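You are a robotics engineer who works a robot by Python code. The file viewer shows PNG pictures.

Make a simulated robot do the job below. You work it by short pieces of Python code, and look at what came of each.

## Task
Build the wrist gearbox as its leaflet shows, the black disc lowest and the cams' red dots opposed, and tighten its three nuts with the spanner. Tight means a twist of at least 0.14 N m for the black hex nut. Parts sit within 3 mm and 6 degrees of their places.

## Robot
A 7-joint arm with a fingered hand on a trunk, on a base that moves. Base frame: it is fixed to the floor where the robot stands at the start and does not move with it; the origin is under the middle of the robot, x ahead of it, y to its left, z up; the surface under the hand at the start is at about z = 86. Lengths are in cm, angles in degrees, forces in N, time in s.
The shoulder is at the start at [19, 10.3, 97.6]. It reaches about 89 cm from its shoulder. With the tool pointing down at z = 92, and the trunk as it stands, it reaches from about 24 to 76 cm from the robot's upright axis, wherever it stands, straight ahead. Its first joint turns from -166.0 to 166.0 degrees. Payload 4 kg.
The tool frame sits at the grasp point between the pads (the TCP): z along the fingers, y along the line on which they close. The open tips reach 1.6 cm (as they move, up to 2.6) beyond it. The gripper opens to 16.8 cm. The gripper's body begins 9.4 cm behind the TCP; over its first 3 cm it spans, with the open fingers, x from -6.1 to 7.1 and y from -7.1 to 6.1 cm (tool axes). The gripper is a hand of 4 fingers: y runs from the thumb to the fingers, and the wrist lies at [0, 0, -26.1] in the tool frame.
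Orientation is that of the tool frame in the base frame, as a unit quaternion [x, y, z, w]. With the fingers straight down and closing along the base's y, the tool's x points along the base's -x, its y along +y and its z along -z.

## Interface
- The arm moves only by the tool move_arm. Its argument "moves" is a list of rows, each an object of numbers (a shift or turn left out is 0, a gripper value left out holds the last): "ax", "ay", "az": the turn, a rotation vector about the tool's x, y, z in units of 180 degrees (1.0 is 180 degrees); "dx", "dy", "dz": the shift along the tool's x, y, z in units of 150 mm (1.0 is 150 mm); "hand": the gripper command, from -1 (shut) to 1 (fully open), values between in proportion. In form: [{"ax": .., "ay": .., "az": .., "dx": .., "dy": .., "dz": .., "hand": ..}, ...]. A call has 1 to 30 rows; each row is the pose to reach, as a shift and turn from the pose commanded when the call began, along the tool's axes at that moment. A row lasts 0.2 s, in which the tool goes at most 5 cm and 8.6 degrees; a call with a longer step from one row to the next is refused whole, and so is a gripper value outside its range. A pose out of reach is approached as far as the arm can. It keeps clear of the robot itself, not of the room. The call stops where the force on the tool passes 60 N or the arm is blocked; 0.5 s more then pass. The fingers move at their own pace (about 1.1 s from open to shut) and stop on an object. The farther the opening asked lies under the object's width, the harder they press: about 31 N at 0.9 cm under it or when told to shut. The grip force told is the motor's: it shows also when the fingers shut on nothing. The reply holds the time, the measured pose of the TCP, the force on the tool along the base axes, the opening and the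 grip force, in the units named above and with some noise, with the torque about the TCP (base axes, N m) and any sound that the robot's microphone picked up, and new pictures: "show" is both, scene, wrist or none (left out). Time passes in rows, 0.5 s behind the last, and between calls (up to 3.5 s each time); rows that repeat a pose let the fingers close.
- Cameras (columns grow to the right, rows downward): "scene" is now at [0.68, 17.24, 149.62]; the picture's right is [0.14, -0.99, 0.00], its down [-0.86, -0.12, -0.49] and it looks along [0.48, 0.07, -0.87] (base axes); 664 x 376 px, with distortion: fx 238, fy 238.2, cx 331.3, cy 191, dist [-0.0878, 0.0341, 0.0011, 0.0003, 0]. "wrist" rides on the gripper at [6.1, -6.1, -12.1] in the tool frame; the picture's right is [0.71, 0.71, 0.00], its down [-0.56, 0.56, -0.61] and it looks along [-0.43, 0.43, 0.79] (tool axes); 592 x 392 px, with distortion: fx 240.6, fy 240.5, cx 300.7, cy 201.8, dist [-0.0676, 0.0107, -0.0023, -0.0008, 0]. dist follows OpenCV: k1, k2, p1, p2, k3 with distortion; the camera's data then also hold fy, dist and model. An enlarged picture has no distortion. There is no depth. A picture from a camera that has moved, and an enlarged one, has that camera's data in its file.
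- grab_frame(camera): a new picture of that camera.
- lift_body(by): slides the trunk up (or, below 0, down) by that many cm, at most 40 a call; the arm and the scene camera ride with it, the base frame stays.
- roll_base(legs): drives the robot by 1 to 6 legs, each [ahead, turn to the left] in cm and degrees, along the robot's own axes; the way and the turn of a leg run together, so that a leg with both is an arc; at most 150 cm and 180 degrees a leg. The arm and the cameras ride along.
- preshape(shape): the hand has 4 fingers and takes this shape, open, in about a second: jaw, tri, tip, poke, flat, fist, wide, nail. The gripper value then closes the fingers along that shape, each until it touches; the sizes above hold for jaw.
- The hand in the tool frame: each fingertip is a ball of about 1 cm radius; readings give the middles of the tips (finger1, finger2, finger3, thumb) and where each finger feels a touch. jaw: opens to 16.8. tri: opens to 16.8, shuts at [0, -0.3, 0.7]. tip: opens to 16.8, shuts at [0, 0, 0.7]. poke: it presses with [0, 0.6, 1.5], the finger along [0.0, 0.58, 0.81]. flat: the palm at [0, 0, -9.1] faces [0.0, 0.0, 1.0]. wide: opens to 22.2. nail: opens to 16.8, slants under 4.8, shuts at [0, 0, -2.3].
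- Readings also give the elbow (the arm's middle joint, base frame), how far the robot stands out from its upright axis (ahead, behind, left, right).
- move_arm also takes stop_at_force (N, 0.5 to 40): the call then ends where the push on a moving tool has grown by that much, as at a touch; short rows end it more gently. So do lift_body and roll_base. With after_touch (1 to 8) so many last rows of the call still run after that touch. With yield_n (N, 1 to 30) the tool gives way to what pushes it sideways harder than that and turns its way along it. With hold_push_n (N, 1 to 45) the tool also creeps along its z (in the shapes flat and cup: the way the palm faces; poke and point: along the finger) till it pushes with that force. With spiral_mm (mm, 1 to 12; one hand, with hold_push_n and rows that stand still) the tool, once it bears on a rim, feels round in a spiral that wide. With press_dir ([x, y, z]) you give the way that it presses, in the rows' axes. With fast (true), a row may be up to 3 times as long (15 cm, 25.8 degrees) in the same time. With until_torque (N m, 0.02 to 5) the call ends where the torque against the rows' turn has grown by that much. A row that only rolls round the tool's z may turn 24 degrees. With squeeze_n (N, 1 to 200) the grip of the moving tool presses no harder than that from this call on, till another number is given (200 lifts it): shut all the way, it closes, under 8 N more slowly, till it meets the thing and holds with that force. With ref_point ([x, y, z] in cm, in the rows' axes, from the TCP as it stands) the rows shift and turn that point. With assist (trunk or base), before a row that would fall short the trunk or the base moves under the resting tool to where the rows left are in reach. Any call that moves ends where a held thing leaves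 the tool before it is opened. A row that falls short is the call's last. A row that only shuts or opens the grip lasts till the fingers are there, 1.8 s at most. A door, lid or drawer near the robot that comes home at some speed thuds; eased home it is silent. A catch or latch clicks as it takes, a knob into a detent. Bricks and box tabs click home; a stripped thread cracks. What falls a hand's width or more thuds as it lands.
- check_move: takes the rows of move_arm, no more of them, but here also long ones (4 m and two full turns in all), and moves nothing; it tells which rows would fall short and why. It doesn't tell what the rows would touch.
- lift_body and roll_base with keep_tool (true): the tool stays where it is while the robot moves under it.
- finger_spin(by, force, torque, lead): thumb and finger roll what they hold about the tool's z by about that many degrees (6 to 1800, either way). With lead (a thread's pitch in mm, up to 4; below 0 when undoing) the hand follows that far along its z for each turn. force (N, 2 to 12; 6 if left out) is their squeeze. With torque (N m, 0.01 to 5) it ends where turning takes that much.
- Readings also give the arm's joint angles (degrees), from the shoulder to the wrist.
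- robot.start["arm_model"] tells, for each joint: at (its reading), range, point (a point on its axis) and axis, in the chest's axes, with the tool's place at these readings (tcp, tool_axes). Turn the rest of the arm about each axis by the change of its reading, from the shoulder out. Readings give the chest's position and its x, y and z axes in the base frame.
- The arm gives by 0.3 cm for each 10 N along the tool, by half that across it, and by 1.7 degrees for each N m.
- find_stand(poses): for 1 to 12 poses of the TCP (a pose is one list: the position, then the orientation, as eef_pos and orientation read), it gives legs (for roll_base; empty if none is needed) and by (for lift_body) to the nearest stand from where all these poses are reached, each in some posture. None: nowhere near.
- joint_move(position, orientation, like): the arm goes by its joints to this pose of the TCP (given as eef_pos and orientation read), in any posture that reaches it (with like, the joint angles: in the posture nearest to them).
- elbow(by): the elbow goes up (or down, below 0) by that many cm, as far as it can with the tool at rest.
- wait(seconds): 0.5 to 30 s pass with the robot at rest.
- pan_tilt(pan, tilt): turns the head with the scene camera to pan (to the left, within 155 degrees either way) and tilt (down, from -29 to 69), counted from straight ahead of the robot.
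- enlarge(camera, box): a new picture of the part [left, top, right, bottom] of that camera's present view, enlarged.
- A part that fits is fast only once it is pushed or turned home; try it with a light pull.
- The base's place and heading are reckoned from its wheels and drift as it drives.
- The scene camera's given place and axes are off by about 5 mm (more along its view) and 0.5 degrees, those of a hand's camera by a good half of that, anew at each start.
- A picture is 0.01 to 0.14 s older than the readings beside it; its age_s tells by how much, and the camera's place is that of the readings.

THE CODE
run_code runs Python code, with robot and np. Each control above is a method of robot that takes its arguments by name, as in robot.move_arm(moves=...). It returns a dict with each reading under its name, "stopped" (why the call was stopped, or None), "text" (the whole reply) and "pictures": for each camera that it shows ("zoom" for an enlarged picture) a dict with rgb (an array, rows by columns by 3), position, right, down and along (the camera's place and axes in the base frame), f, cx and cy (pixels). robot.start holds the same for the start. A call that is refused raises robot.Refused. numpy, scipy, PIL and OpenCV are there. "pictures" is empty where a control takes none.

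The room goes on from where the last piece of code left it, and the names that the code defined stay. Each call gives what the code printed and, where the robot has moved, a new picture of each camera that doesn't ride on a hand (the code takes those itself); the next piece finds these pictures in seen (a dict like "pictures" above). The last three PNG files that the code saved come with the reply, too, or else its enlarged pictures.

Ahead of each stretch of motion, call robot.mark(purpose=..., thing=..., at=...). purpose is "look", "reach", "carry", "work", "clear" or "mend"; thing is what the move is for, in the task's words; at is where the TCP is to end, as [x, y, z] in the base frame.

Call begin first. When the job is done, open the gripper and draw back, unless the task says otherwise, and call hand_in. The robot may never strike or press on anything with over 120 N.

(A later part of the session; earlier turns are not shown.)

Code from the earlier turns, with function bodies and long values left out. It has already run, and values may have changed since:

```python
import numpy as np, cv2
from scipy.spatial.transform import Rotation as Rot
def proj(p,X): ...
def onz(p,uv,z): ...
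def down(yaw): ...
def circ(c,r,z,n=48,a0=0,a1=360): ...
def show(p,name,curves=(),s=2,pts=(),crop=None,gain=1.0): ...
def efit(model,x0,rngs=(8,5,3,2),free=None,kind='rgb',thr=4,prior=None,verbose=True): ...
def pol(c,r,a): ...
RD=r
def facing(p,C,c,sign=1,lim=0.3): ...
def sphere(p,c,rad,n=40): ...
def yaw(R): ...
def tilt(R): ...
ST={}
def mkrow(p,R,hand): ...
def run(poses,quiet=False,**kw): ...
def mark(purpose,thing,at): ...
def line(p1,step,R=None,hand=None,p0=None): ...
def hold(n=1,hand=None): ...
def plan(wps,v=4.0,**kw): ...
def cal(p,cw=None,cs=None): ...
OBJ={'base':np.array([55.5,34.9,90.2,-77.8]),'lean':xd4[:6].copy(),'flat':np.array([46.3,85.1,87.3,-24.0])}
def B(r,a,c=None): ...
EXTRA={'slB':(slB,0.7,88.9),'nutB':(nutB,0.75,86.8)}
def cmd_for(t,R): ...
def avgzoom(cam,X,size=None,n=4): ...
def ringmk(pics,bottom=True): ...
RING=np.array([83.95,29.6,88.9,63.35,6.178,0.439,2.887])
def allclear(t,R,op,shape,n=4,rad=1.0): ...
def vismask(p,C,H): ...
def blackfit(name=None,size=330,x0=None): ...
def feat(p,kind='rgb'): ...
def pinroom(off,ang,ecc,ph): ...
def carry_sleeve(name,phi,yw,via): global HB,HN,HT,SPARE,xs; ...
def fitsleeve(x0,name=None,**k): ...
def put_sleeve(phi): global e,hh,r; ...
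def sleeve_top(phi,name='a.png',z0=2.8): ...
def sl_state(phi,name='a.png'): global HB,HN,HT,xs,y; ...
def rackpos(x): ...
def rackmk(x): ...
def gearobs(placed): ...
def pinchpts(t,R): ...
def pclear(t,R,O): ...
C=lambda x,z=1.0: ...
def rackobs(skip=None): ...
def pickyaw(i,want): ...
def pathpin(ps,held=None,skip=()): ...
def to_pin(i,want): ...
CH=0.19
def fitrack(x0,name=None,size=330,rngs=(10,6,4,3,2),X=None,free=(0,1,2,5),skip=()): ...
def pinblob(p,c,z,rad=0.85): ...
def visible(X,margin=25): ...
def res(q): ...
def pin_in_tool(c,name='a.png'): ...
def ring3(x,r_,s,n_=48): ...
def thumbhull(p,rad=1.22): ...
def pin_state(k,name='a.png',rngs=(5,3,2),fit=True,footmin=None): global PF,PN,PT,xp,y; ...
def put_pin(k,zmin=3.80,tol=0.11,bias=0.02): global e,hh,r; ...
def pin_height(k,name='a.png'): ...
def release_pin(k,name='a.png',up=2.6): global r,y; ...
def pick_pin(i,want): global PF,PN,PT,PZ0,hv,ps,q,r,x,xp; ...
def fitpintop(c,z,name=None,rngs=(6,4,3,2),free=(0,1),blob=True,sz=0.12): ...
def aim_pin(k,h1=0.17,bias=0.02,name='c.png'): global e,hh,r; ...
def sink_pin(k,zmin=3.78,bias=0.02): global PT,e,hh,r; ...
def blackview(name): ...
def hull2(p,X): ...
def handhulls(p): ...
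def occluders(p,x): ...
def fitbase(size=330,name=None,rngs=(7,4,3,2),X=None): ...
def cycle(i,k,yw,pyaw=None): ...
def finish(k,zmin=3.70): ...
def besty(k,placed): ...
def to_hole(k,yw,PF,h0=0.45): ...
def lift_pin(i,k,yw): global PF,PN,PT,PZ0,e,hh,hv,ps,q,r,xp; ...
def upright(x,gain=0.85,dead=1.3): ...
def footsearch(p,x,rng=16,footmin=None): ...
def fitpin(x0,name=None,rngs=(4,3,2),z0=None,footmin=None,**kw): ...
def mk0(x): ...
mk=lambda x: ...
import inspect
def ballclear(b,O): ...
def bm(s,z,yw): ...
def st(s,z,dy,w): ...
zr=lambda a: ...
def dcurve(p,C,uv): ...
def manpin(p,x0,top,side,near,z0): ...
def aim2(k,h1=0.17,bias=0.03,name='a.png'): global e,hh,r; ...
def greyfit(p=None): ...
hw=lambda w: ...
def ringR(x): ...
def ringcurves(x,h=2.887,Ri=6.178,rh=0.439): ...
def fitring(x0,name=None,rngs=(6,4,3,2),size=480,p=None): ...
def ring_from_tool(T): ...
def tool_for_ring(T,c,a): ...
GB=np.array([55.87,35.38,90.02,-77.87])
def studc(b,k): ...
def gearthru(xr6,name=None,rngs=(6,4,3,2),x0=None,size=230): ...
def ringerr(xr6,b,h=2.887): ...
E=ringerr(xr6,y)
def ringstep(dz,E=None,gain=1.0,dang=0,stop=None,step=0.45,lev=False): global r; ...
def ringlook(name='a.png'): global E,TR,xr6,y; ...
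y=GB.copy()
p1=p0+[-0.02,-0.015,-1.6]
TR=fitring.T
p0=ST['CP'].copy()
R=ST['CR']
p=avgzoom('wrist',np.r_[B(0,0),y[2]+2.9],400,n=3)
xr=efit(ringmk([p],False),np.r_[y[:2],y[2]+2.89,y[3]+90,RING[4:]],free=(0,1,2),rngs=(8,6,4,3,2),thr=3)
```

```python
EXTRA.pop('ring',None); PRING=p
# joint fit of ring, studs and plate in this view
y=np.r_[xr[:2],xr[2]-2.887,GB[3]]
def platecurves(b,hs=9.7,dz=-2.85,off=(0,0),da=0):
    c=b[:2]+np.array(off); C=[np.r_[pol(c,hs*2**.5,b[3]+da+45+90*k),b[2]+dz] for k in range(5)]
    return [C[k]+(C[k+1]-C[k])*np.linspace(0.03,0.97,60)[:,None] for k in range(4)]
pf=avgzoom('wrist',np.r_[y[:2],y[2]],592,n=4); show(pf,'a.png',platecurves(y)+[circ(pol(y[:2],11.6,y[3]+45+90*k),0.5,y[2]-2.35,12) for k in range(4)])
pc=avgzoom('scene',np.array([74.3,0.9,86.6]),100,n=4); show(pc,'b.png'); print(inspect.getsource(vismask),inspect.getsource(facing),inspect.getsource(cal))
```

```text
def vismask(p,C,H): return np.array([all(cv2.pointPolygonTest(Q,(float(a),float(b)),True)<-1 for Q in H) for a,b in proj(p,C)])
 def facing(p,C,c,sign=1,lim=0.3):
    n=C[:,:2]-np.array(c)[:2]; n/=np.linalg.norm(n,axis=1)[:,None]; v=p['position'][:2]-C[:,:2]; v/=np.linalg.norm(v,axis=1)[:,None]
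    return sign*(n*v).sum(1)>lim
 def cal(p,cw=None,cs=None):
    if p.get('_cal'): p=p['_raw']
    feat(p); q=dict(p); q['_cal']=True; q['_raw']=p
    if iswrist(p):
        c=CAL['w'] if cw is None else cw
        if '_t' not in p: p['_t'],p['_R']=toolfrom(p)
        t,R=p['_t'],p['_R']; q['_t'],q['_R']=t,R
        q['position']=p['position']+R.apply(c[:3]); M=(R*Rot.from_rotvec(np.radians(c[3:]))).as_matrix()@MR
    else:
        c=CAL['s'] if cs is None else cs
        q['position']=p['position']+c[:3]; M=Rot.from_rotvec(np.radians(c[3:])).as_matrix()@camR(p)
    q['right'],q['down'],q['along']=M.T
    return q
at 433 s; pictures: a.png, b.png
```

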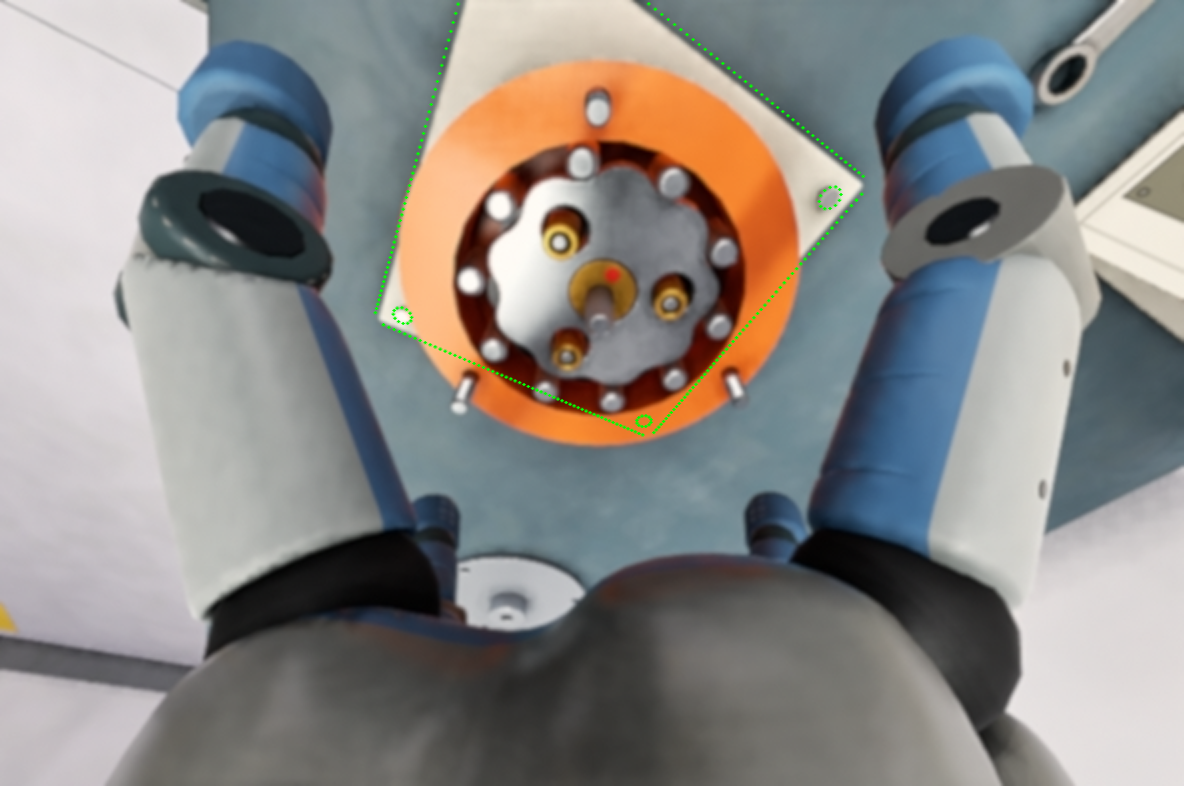

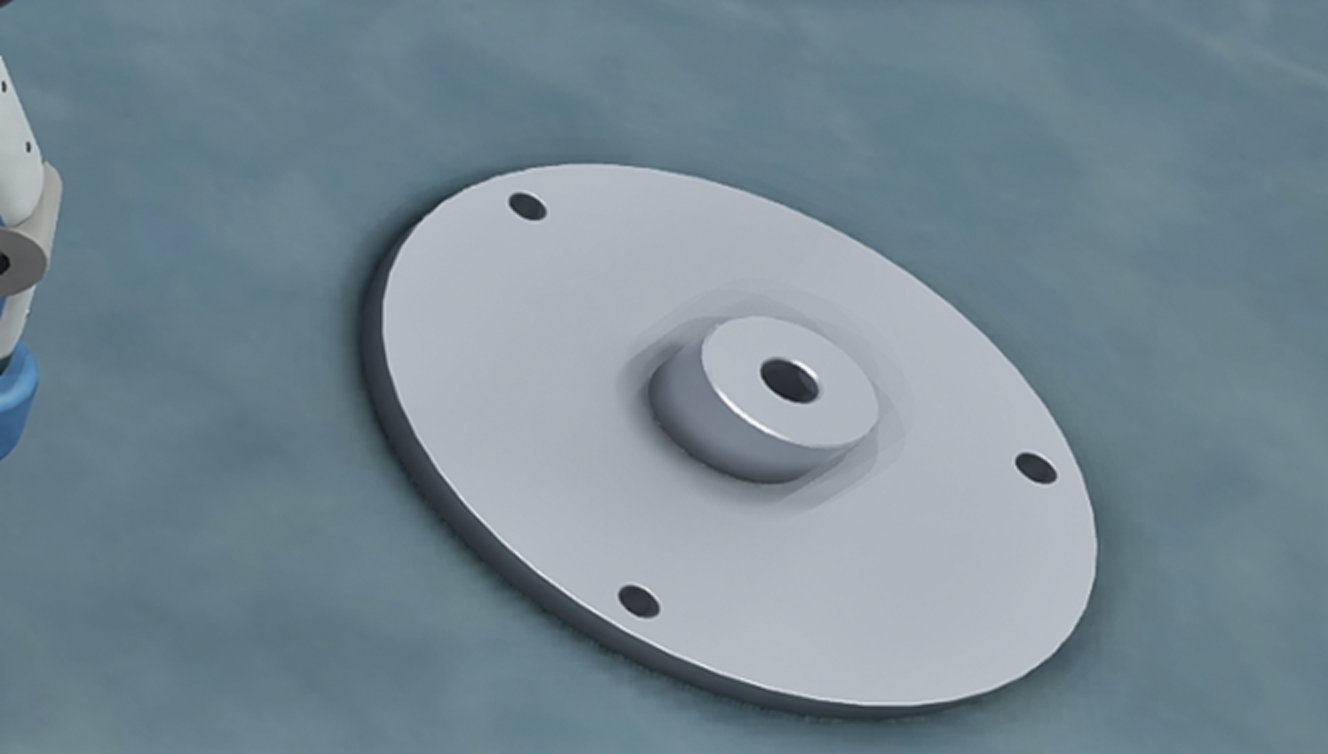

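```python
u2=lambda a:(np.array(a,float)+0.5)/2-0.5
hs_=onz(pc,u2([(527,206),(1036,468),(639,601)]),86.7); cc=hs_.mean(0); print(hs_,cc,np.linalg.norm(hs_-cc,axis=1),np.degrees(np.arctan2(*(hs_-cc)[:,1::-1].T)))
a0=np.degrees(np.arctan2(*(hs_[0]-cc)[1::-1]))
def covermk(p):
    def m(x):
        cx,cy,z,a,rh,th,rb,hb,rc=x[:9]; c=(cx,cy)
        out=[(p,circ(c,8.3,z,120),True),(p,circ(c,rb,z+hb,48),True),(p,circ(c,rc,z+hb,24),True)]+[(p,circ(pol(c,7.2,a+120*k),rh,z,20),True) for k in range(3)]
        C=circ(c,8.3,z-th,120); out.append((p,C,True,facing(p,C,c,1,0.3))); C=circ(c,rb,z,48); out.append((p,C,True,facing(p,C,c,1,0.2)))
        return out
    return m
x0=np.r_[cc[:2],86.7,a0,0.44,0.6,2.0,1.6,0.63]
COV=efit(covermk(pc),x0,rngs=(8,6,4,3,2),thr=3); print(COV); show(pc,'b.png',[m[1] if len(m)<4 else m[1][m[3]] for m in covermk(pc)(COV)])
```

```text
[[79.068  5.396 86.7  ]
 [75.028 -6.434 86.7  ]
 [66.836  2.947 86.7  ]] [73.644  0.636 86.7  ] [7.216 7.205 7.19 ] [ 41.268 -78.921 161.25 ]
fit n 317 med|r| 0.14 inl 0.95
[73.765  0.545 86.57  41.208  0.463 -0.004  1.998  1.787  0.665]
at 433 s; pictures: b.png
```

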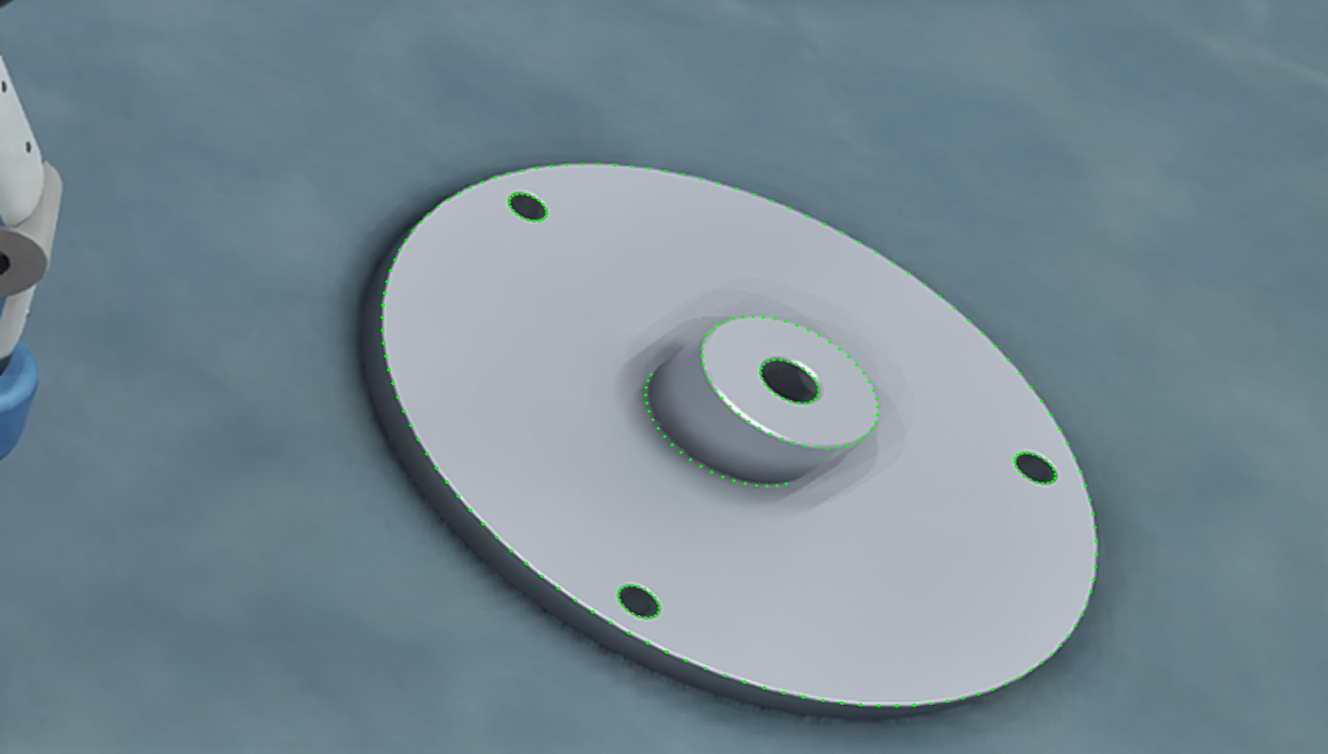

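```python
COV[5]=0.6; YC=COV[3]-105; Rc_=down(YC); hv=np.r_[COV[:2],91.3]; p0=ST['CP'].copy()
ps=plan([(p0+[3,-6,0.9],zr(6)*ST['CR'],hw(17)),(np.r_[hv[:2]+[-2.0,4.0],95.5],Rc_,hw(7)),(hv,Rc_,hw(7),2.2)],blend=1.5,v=4.5,w=8)
for p_,R_,h_ in ps: print(p_.round(1),round(yaw(R_)),None if h_ is None else round(11.1*(h_+1),1),allclear(p_,R_,16.8 if h_ is None else min(16.8,11.1*(h_+1)),'jaw',2))
txt=robot.check_move(moves=[mkrow(*q_) for q_ in ps+[(np.r_[COV[:2],88.3],Rc_,None)]])['text']; print(txt)
assert 'every row' in txt
mark('reach','cover',np.r_[COV[:2],88.4])
r=run(ps); print(RD['fingertips'])
p=avgzoom('wrist',np.r_[COV[:2],86.6],400,n=3)
def covermask(p,x,H): return [vismask(p,m[1],H) for m in covermk(p)(x)[:6]]
ms=covermask(p,COV,handhulls(p)); mk=lambda x:[m[:3]+(k,) for m,k in zip(covermk(p)(x)[:6],ms)]
xc=efit(mk,COV,free=(0,1,2,3),rngs=(12,8,5,3,2),thr=2); print(xc); show(p,'a.png',[m[1][m[3]] for m in mk(xc)])
```

```text
[56.5 34.5 98. ] -92 14.9 [('stud0', 3.14), ('stud2', 3.27)]
[57.6 32.3 98.4] -90 15.8 [('sl120', 5.12), ('stud0', 5.42)]
[59.4 28.8 98.7] -86 16.7 [('stud2', 3.81), ('stud0', 4.08)]
[61.4 24.8 98.2] -83 15.1 [('stud0', 3.5), ('shaft', 4.18)]
[63.4 20.9 97.7] -79 13.6 [('sl0', 5.98), ('base', 6.17)]
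[65.4 17.  97.2] -75 12.0 [('base', 7.46), ('plate', 8.92)]
[67.4 13.1 96.6] -72 10.4 [('base', 10.93), ('plate', 10.96)]
[69.4  9.2 96.1] -68 8.9 [('plate', 14.5), ('bolt0', 15.15)]
[71.1  5.9 95.7] -65 7.5 [('plate', 18.05), ('bolt0', 18.77)]
[72.1  4.  94.8] -64 7.0 [('plate', 19.87), ('bolt0', 20.59)]
[72.8  2.5 93.4] -64 7.0 [('plate', 20.71), ('bolt0', 21.42)]
[73.5  1.2 92. ] -64 7.0 [('plate', 21.5), ('bolt0', 22.22)]
[73.8  0.5 91.3] -64 7.0 [('plate', 21.86), ('bolt0', 22.61)]
every row is in reach
fingertips at the last pose, as now bent (base frame): [[69.1, 9.8, 88.4], [83.0, 5.0, 88.4], [78.3, -8.9, 88.4], [64.4, -4.2, 88.4]]
t 436.5 stop: None | tcp [73.316  0.579 91.438] yaw -64.07 tilt [0.012 0.079] err [-0.449  0.034  0.138] trunk [-54.0, 5.0]
    {'ft_force': [0.0, 0.4, 1.1], 'ft_torque': [0.01, -0.03, -0.03], 'grip_width': 6.96, 'finger_force': 0.1, 'joint angles': [16.8, 38.8, 52.0, 47.9, -0.6, 80.1, -66.1], "joints allow a turn about the tool's z of": [290.0, -110.0], 'stops so far': '3, the hardest at 103 N'}
[[4.38, 0.01, 0.72], [-0.04, 4.49, 0.74], [-4.41, 0.0, 0.76], [-0.01, -4.4, 0.56]]
fit n 201 med|r| 0.24 inl 0.90
[73.513  0.74  86.865 41.184  0.463  0.6    1.998  1.787  0.665]
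at 436 s; pictures: scene, a.png
```

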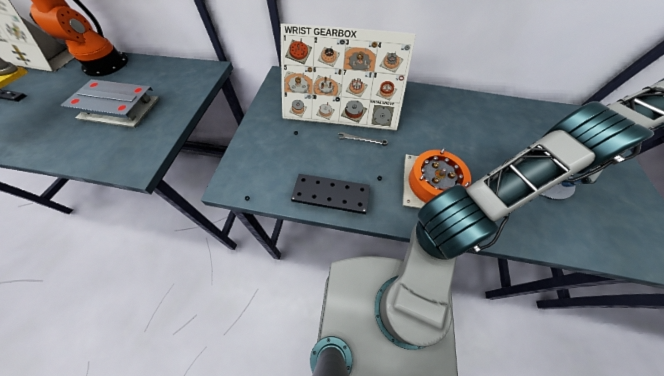

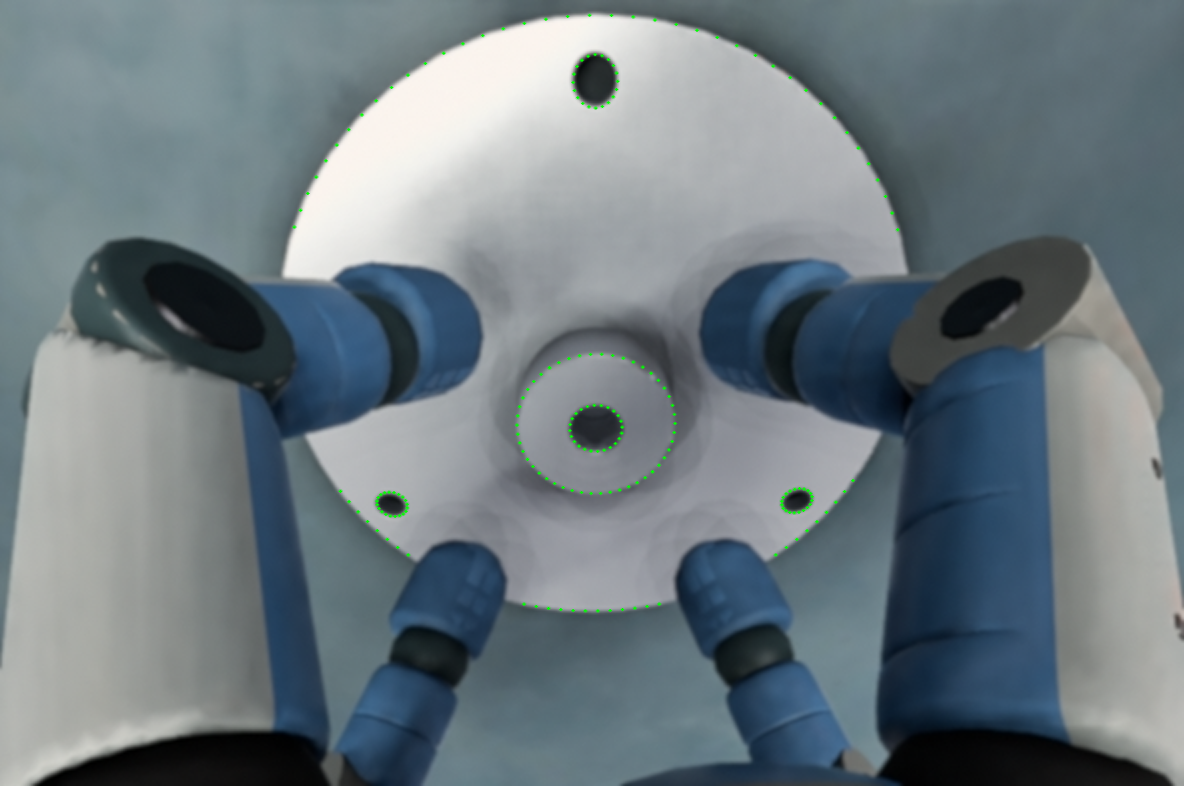

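```python
_run0=run
def run(poses,quiet=False,**kw):
    r=_run0(poses,quiet,**kw); hs=[q[2] for q in poses if q[2] is not None]
    if hs and not r['stopped']: ST['hand']=hs[-1]
    return r
def covcurves(x,th=0.6,rh=0.455,rb=2.0,hb=1.787,rc=0.66):
    Rq=ringR(x); T=lambda C:x[:3]+Rq.apply(C)
    return [T(circ((0,0),8.3,0,160)),T(circ((0,0),rb,hb,48)),T(circ((0,0),rc,hb,24))]+[T(circ(pol((0,0),7.2,120*k),rh,0,24)) for k in range(3)]
def fitcov(x0,name=None,rngs=(6,4,3,2),size=460,stilt=1.5):
    x0=np.array(x0,float); p=avgzoom('wrist',x0[:3]+np.r_[pol((0,0),0.5,yaw(ST['M'][1])-135),0],size,n=3); H=handhulls(p); Cs=covcurves(x0)
    ms=[vismask(p,C,H) for C in Cs]; ms[2][:]=True
    mk=lambda x:[(p,C,True,m) for C,m in zip(covcurves(x),ms)]
    x=efit(mk,x0,rngs=rngs,thr=2,prior=lambda x:(x[4:6]-x0[4:6])/stilt); fitcov.p=p; t,R=ST['M']
    fitcov.T=(R.inv().apply(x[:3]-t),R.inv()*ringR(x)); print('cover',x,'in tool',fitcov.T[0],'axis in tool',fitcov.T[1].apply([0,0,1])[:2]*57.3,[int(m.sum()) for m in ms])
    if name: show(p,name,[m[1][m[3]] for m in mk(x)])
    return x
tg,Rc=cmd_for(np.r_[xc[:2],xc[2]+1.9],down(xc[3]-105)); p0=ST['CP'].copy()
ps=[(p0+(tg-p0)*np.array([min(1,f*2)]*2+[f]),Rc,hw(w)) for f,w in ((0.3,6.4),(0.62,5.8),(0.86,5.4),(1,5.4))]
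r=run(ps); print(RD['fingertips'],RD.get('touch'))
xc6=fitcov(np.r_[xc[:4],0,0],'a.png',rngs=(8,5,3,2))
```

```text
t 437.7 stop: None | tcp [73.727  0.623 88.713] yaw -63.56 tilt [0.136 0.135] err [-0.236 -0.083  0.086] trunk [-54.0, 5.0]
    {'ft_force': [-0.2, -0.5, 0.4], 'ft_torque': [-0.01, 0.0, 0.0], 'grip_width': 5.23, 'finger_force': 0.1, 'joint angles': [16.1, 39.4, 54.1, 49.5, -0.4, 76.5, -66.6], "joints allow a turn about the tool's z of": [300.0, -110.0], 'stops so far': '3, the hardest at 103 N'}
[[3.24, 0.02, 0.59], [0.04, 3.25, 0.58], [-3.23, 0.02, 0.61], [-0.01, -3.52, 0.59]] None
fit n 157 med|r| 0.23 inl 0.82
cover [73.638  0.732 86.795 41.266 -0.058 -0.263] in tool [ 0.135 -0.037  1.918] axis in tool [ 0.229 -0.028] [70, 29, 24, 6, 24, 2]
at 438 s; pictures: scene, a.png
```

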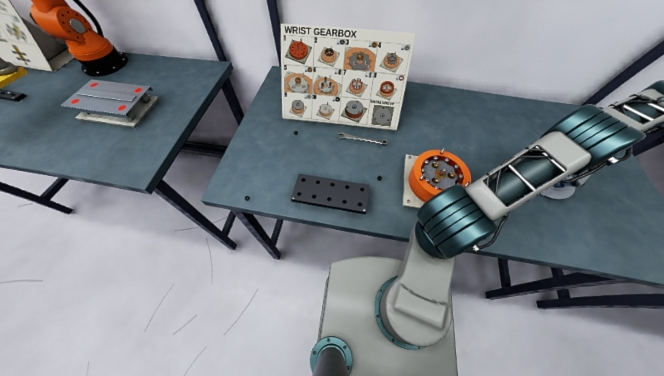

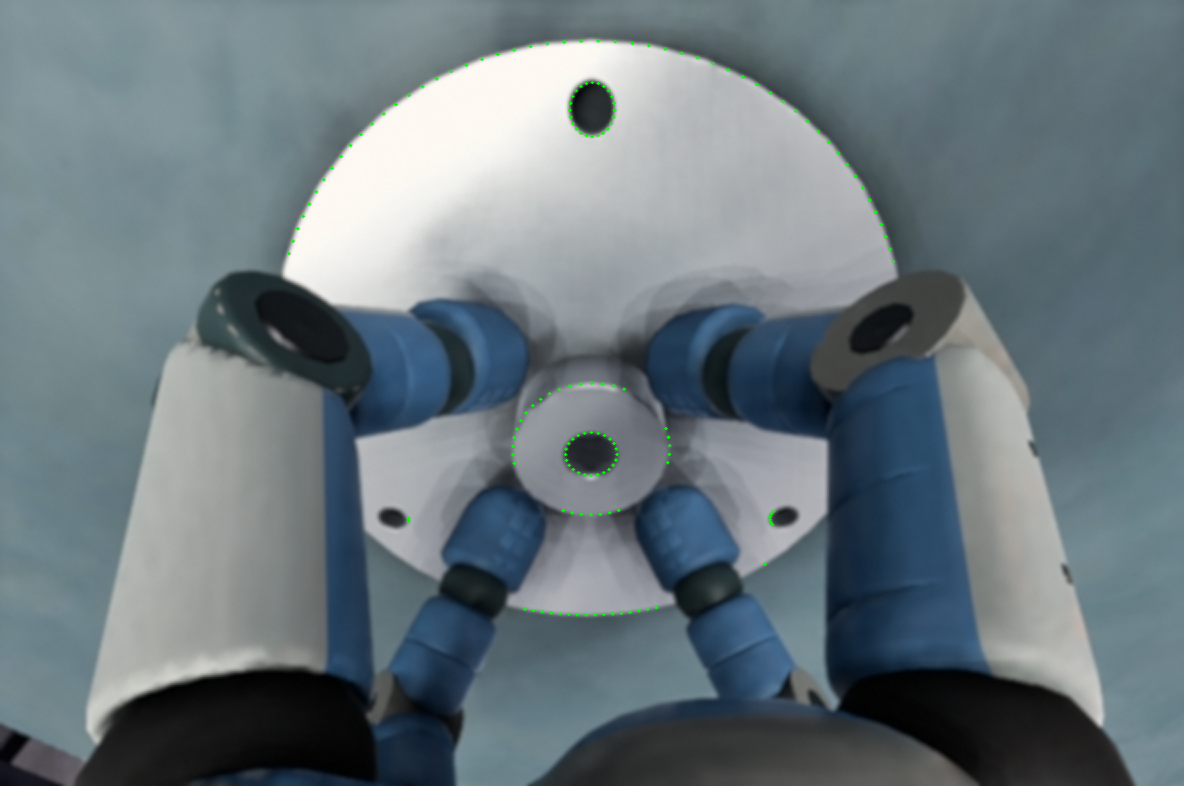

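```python
t,R=ST['M']; TC0=fitcov.T
p1=ST['CP']+R.apply([0.11,0.0,0.15])
r=run([(p1,ST['CR'],None)],quiet=True)
r=run(hold(1,-1.0),squeeze_n=15); print(RD['fingertips'],RD.get('touch'))
mark('carry','cover',np.r_[GB[:2],GB[2]+3.5+1.8])
r=run(line(ST['CP']+[0,0,1.5],0.5)); print(RD['fingertips'],RD.get('touch'))
xc6=fitcov(ring_from_tool((TC0[0]-[0.11,0,0.15],TC0[1])),'a.png',rngs=(8,5,3,2)); TC=fitcov.T
```

```text
t 439.1 stop: None | tcp [73.517  0.504 88.567] yaw -63.55 tilt [-0.008  0.04 ] err [-0.397 -0.302  0.089] trunk [-54.0, 5.0]
    {'ft_force': [-0.9, 0.0, 1.2], 'mean force': [-0.66, -0.1, 0.62], 'ft_torque': [-0.02, 0.03, 0.01], 'grip_width': 3.37, 'finger_force': 5.3, 'touch': [[2.01, -0.02, 0.76], [-0.08, 1.8, 0.75], [-1.94, -0.01, 0.75], [0.0, -2.03, 0.71]], 'joint angles': [15.8, 39.7, 53.9, 49.9, -0.3, 76.3, -66.7], "joints allow a turn about the tool's z of": [300.0, -110.0], 'stops so far': '3, the hardest at 103 N'}
[[2.75, -0.03, 0.84], [-0.02, 2.67, 0.7], [-2.69, -0.04, 0.7], [0.01, -2.9, 0.73]] [[2.01, -0.02, 0.76], [-0.08, 1.8, 0.75], [-1.94, -0.01, 0.75], [0.0, -2.03, 0.71]]
t 440.1 stop: None | tcp [73.802  0.682 90.082] yaw -63.50 tilt [0.101 0.046] err [-0.112 -0.123  0.105] trunk [-54.0, 5.0]
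    {'ft_force': [-0.7, 0.7, -4.6], 'ft_torque': [-0.01, -0.02, 0.03], 'grip_width': 3.44, 'finger_force': 15.2, 'touch': [[2.0, 0.01, 0.71], [0.02, 1.81, 0.65], [-1.91, 0.0, 0.59], [-0.03, -1.96, 0.69]], 'joint angles': [16.8, 38.4, 52.9, 48.7, -0.5, 78.3, -66.3], "joints allow a turn about the tool's z of": [290.0, -110.0], 'stops so far': '3, the hardest at 103 N'}
[[2.62, -0.08, 0.72], [0.02, 2.5, 0.62], [-2.6, -0.04, 0.59], [-0.03, -2.68, 0.6]] [[2.0, 0.01, 0.71], [0.02, 1.81, 0.65], [-1.91, 0.0, 0.59], [-0.03, -1.96, 0.69]]
fit n 130 med|r| 0.22 inl 0.85
cover [73.823  0.697 88.274 41.454 -0.472 -0.752] in tool [0.004 0.022 1.808] axis in tool [ 0.753 -0.351] [67, 13, 24, 0, 24, 0]
at 440 s; pictures: scene, a.png
```

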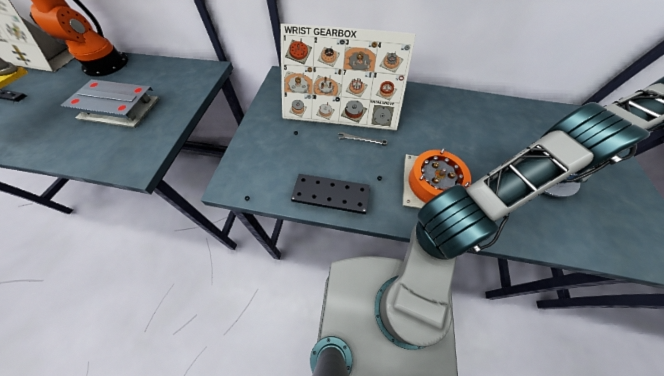

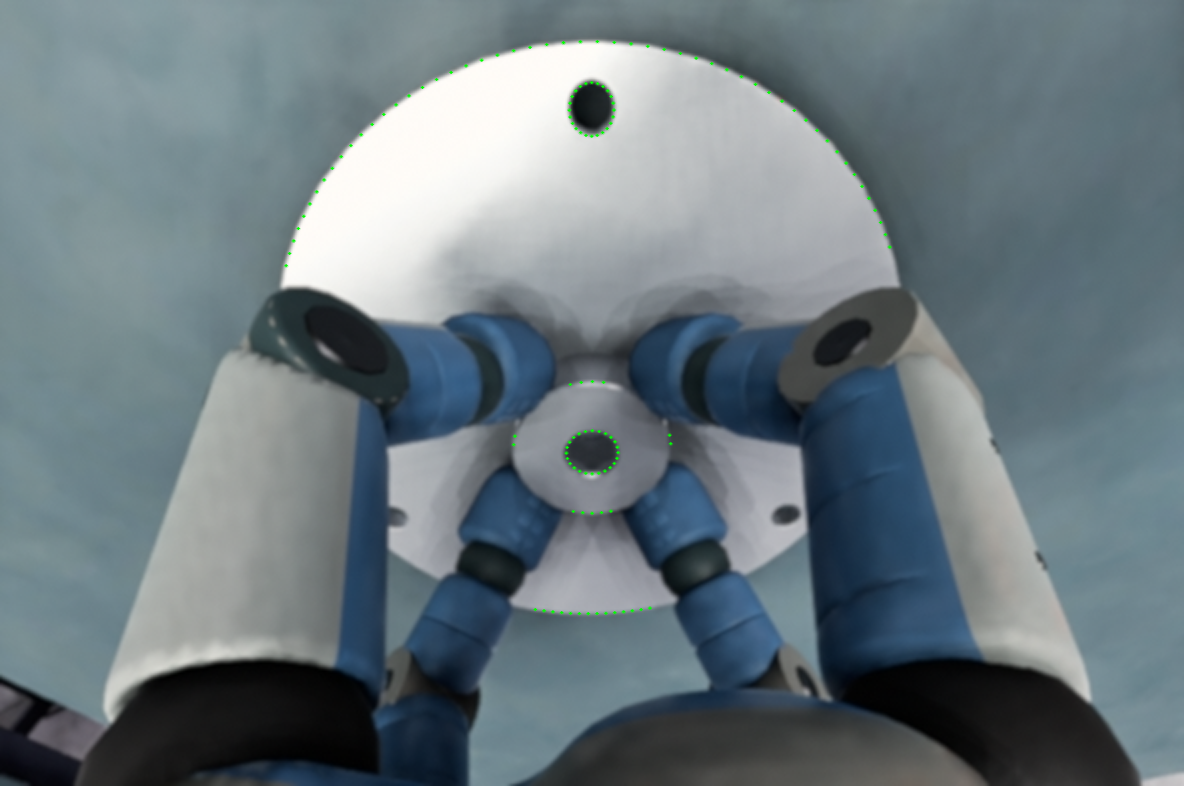

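```python
def fitcov(x0,name=None,rngs=(6,4,3,2),size=440,stilt=2.0):
    x0=np.array(x0,float); p=avgzoom('wrist',x0[:3]+np.r_[pol((0,0),0.8,yaw(ST['M'][1])-135),0],size,n=4); Cs=covcurves(x0); t,R=ST['M']; H=[]
    for f in RD['fingertips']:
        f=np.array(f,float); rr=np.hypot(*f[:2]); u=np.r_[f[:2]/rr,0]; kn=u*np.interp(rr,[1,3.5,6,7.2,9.4],[5.0,6.6,7.9,8.25,8.0])+[0,0,np.interp(rr,[1,3.5,6,7.2],[-3.8,-4.2,-4.9,-5.2])]
        ch=[(f,1.12),(kn,1.15),(u*4.2+[0,0,-9.8],1.25)]
        for (a,ra),(b,rb) in zip(ch[:-1],ch[1:]): H.append(hull2(p,np.vstack([sphere(p,t+R.apply(a),ra),sphere(p,t+R.apply(b),rb)])))
    H=[h_ for h_ in H if h_ is not None]; ms=[vismask(p,C,H) for C in Cs]; ms[2][:]=True; ms[1]&=facing(p,Cs[1],x0[:2],-1,0.0)
    mk=lambda x:[(p,C,True,m) for C,m in zip(covcurves(x),ms)]
    x=efit(mk,x0,rngs=rngs,thr=2,prior=lambda x:(x[4:6]-x0[4:6])/stilt); fitcov.p=p
    fitcov.T=(R.inv().apply(x[:3]-t),R.inv()*ringR(x)); print('cover',x,'in tool',fitcov.T[0],'axis in tool',fitcov.T[1].apply([0,0,1])[:2]*57.3,[int(m.sum()) for m in ms])
    if name: show(p,name,[m[1][m[3]] for m in mk(x)])
    return x
xc6=fitcov(xc6,'a.png',rngs=(4,3,2)); TC=fitcov.T
```

```text
fit n 166 med|r| 0.19 inl 0.87
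cover [73.822  0.693 88.289 41.354 -0.501 -0.674] in tool [0.001 0.019 1.794] axis in tool [ 0.745 -0.268] [83, 10, 24, 11, 24, 12]
at 440 s; pictures: a.png
```

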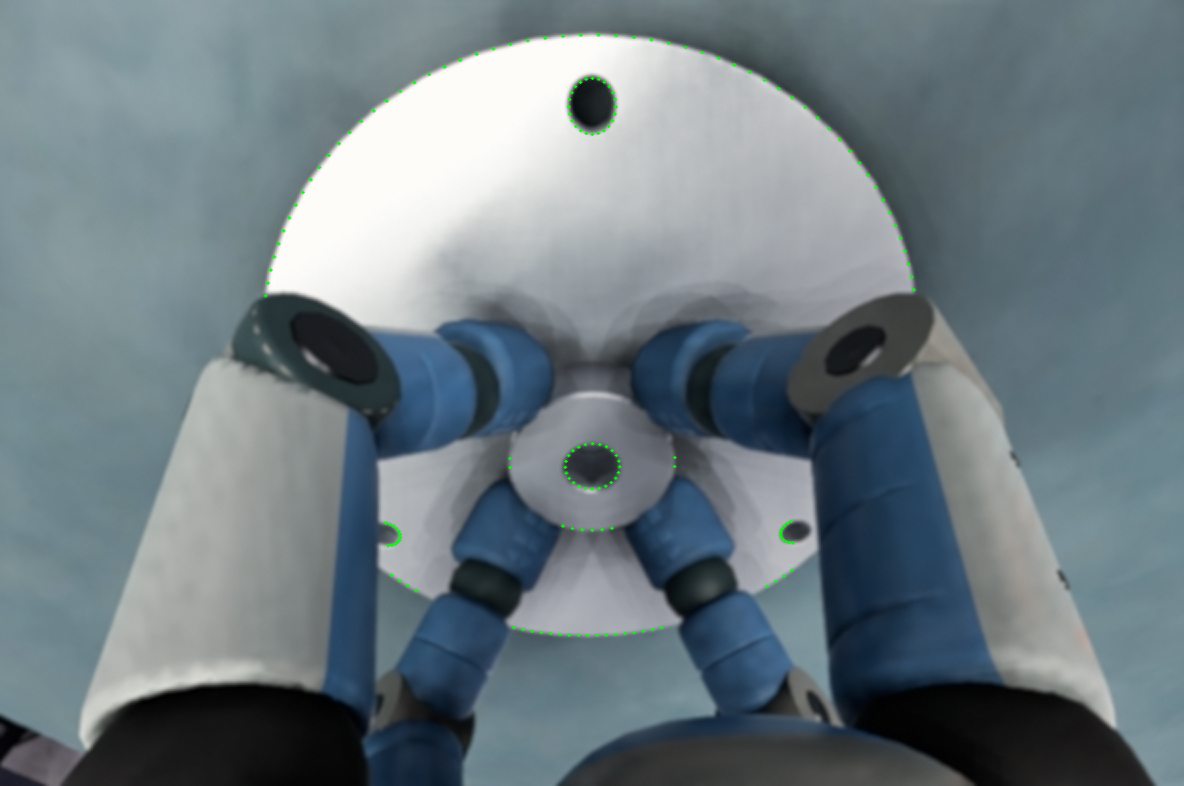

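```python
hv,Rh=tool_for_ring(TC,np.r_[GB[:2],GB[2]+5.1+1.1+0.6],GB[3]+90); print(hv,yaw(Rh),tilt(Rh))
p0=ST['CP'].copy(); d=hv[:2]-p0[:2]; u=d/np.linalg.norm(d)
ps=plan([(p0+np.r_[u*0.5,3],None,None,1.8),(np.r_[p0[:2]+u*14,100.2],zr(-11)*ST['CR'],None,3.5),(np.r_[hv[:2]-u*2,100.0],Rh,None,3.5),(hv,Rh,None,1.2)],blend=1.5,v=3.5,w=6)
w=min((p_[2]-2.4-95.1 if min(np.hypot(*(p_[:2]-B(7.2,90+120*k))) for k in range(3))<10 else 9) for p_,R_,_ in ps); print(len(ps),w); assert w>0.9
txt=robot.check_move(moves=[mkrow(*q_) for q_ in ps[:30]])['text'].split('\n')[0]; print(txt); assert 'every' in txt
r=run(ps); print(RD.get('touch'))
xc6=fitcov(ring_from_tool(TC),None,rngs=(5,3,2)); TC=fitcov.T
y=GB.copy(); show(fitcov.p,'a.png',platecurves(y)+[circ(studc(y,1),0.28,y[2]+5.1,16)],gain=1.0)
p=avgzoom('wrist',np.r_[studc(y,1),xc6[2]-0.8],98,n=3); Rq=ringR(xc6)
show(p,'b.png',[circ(studc(y,1),0.28,y[2]+5.1,16),xc6[:3]+Rq.apply(circ(pol((0,0),7.2,120),0.445,-0.6,24)),circ(y[:2],8.3,y[2]+2.887,400)],gain=1.3)
```

```text
[55.859 35.357 98.613] -92.72215520256273 [-0.232  0.757]
17 1.1134678217349574
every row is in reach
t 444.0 stop: None | tcp [55.726 35.253 98.585] yaw -92.67 tilt [-0.153  0.904] err [-0.132 -0.103 -0.028] trunk [-54.0, 5.0]
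    {'ft_force': [-0.8, -0.3, -5.2], 'ft_torque': [-0.01, 0.0, 0.02], 'grip_width': 3.44, 'finger_force': 15.0, 'touch': [[2.02, -0.04, 0.63], [-0.02, 1.76, 0.54], [-1.93, 0.03, 0.62], [-0.02, -2.0, 0.66]], 'joint angles': [-38.0, 78.2, -0.9, 112.8, -2.0, 68.7, -20.8], "joints allow a turn about the tool's z of": [190.0, -150.0], 'stops so far': '3, the hardest at 103 N'}
[[2.02, -0.04, 0.63], [-0.02, 1.76, 0.54], [-1.93, 0.03, 0.62], [-0.02, -2.0, 0.66]]
fit n 165 med|r| 0.35 inl 0.77
cover [55.755 35.269 96.779 12.143 -0.459  0.105] in tool [-0.011  0.034  1.807] axis in tool [ 1.359 -0.112] [83, 10, 24, 11, 24, 13]
at 444 s; pictures: scene, a.png, b.png
```

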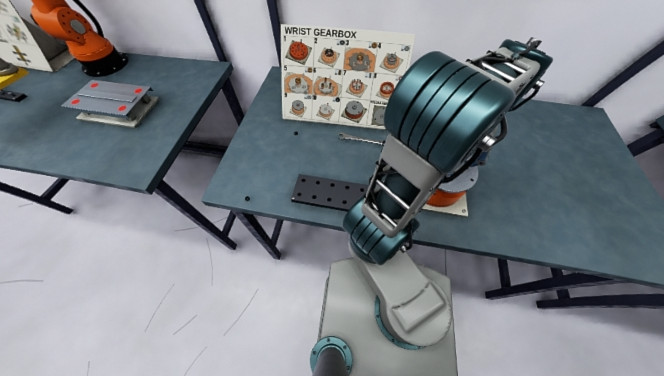

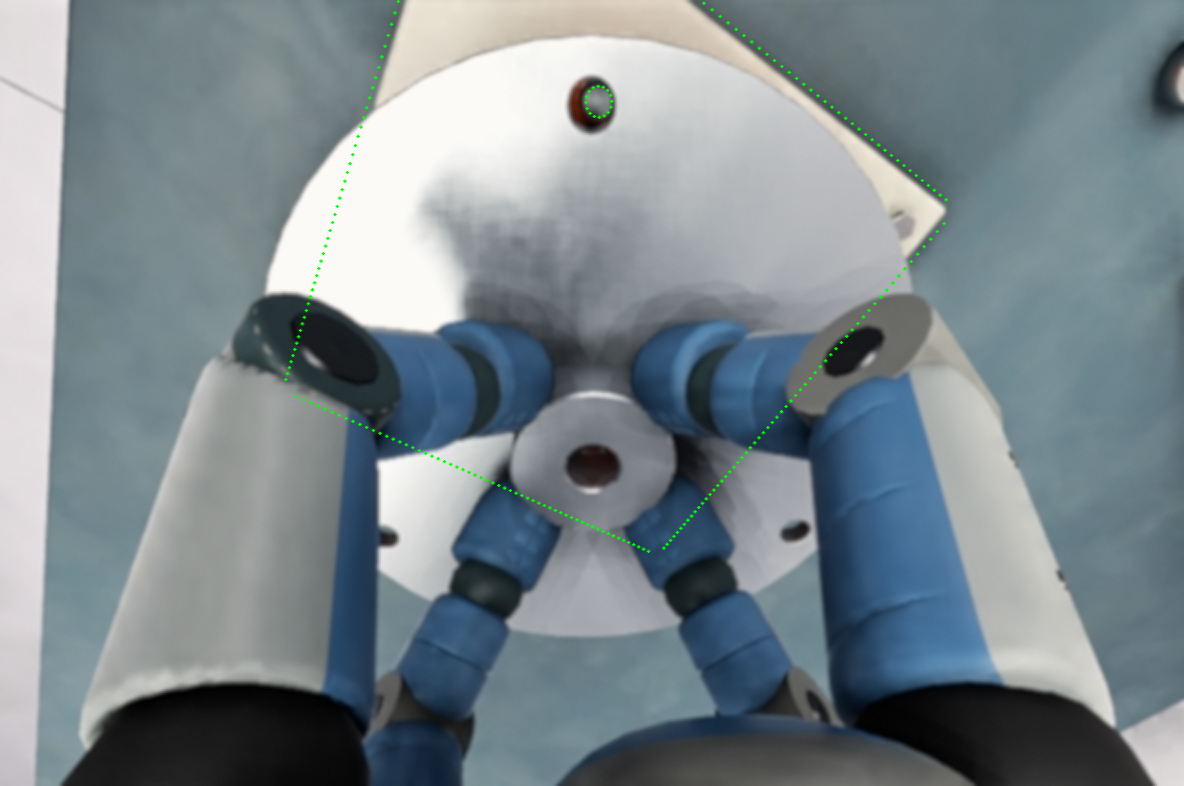

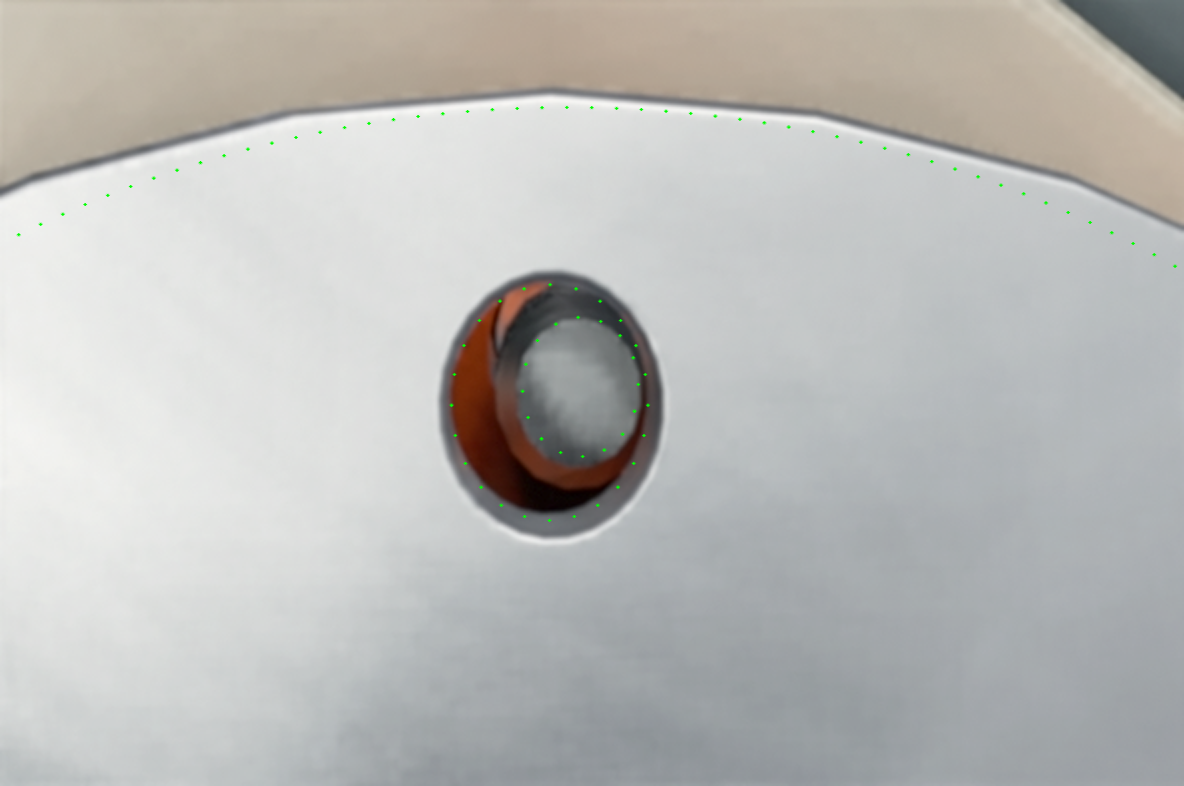

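```python
def covlook(name='b.png',refit=True):
    global xc6,TC,E,y
    if refit: xc6=fitcov(ring_from_tool(TC),None,rngs=(4,3,2)); TC=fitcov.T
    Rq=ringR(xc6); hb=xc6[:3]+Rq.apply(np.r_[pol((0,0),7.2,120),-0.6]); zs=GB[2]+5.1
    p=avgzoom('wrist',np.r_[hb[:2],hb[2]],98,n=4)
    ht=efit(lambda x:[(p,circ(x[:2],0.475,hb[2]+0.6,40),True)],hb[:2],rngs=(6,4,3),thr=2,verbose=False)
    best=[]; F=feat(p,'rgb'); G=np.linalg.norm(np.gradient(F,axis=0),axis=2)+np.linalg.norm(np.gradient(F,axis=1),axis=2)
    s0=studc(y,1)
    for a in np.arange(-0.16,0.161,0.01):
        for b in np.arange(-0.16,0.161,0.01):
            uv=np.round(proj(p,circ(s0+[a,b],0.29,zs,40))).astype(int); best.append((np.sqrt(np.minimum(G[uv[:,1],uv[:,0]],20)).mean(),a,b))
    s,a,b=max(best); st=efit(lambda x:[(p,circ(x[:2],0.29,zs,40),True)],s0+[a,b],rngs=(2.5,2),thr=1,verbose=False)
    y=y.copy(); y[:2]+=st-s0; e=ht-st
    print('hole',ht,'(model',hb[:2],') stud',st,'hole - stud',e,'gap',(xc6[2]-0.6-zs).round(2),'ang %.2f'%(xc6[3]-GB[3]-90))
    if name: show(p,name,[circ(st,0.29,zs,24),circ(ht,0.475,hb[2]+0.6,24)],gain=1.3)
    return e
e=covlook('a.png',False)
t,R=ST['M']; D=Rot.from_rotvec(-0.7*np.radians([xc6[4],xc6[5],0])); c=xc6[:3]-[0,0,0.6]
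tg=ST['CP']+(c+D.apply(t-c)-t)+np.r_[-e,-0.75]; p0=ST['CP'].copy()
r=run([(p0+(tg-p0)*[1,1,0.5],D*ST['CR'],None),(tg,D*ST['CR'],None)]); e=covlook()
```

```text
hole [50.92  40.622] (model [50.923 40.603] ) stud [51.049 40.7  ] hole - stud [-0.128 -0.078] gap 1.06 ang 0.01
t 444.9 stop: None | tcp [56.    35.34  97.824] yaw -92.63 tilt [-0.25   0.918] err [ 0.017 -0.081 -0.039] trunk [-54.0, 5.0]
    {'ft_force': [0.3, 0.5, -5.0], 'ft_torque': [-0.01, -0.03, -0.03], 'grip_width': 3.44, 'finger_force': 14.7, 'touch': [[1.98, 0.07, 0.64], [0.0, 1.8, 0.56], [-1.92, -0.08, 0.7], [-0.04, -1.99, 0.58]], 'joint angles': [-38.0, 78.0, -0.1, 113.4, -1.9, 67.3, -20.7], "joints allow a turn about the tool's z of": [190.0, -150.0], 'stops so far': '3, the hardest at 103 N'}
fit n 165 med|r| 0.36 inl 0.79
cover [56.028 35.35  96.008 12.201 -0.499  0.188] in tool [-0.017  0.036  1.816] axis in tool [ 1.413 -0.126] [84, 10, 24, 11, 24, 12]
hole [51.163 40.711] (model [51.189 40.679] ) stud [51.148 40.7  ] hole - stud [0.015 0.011] gap 0.29 ang 0.07
at 445 s; pictures: scene, a.png, b.png
```

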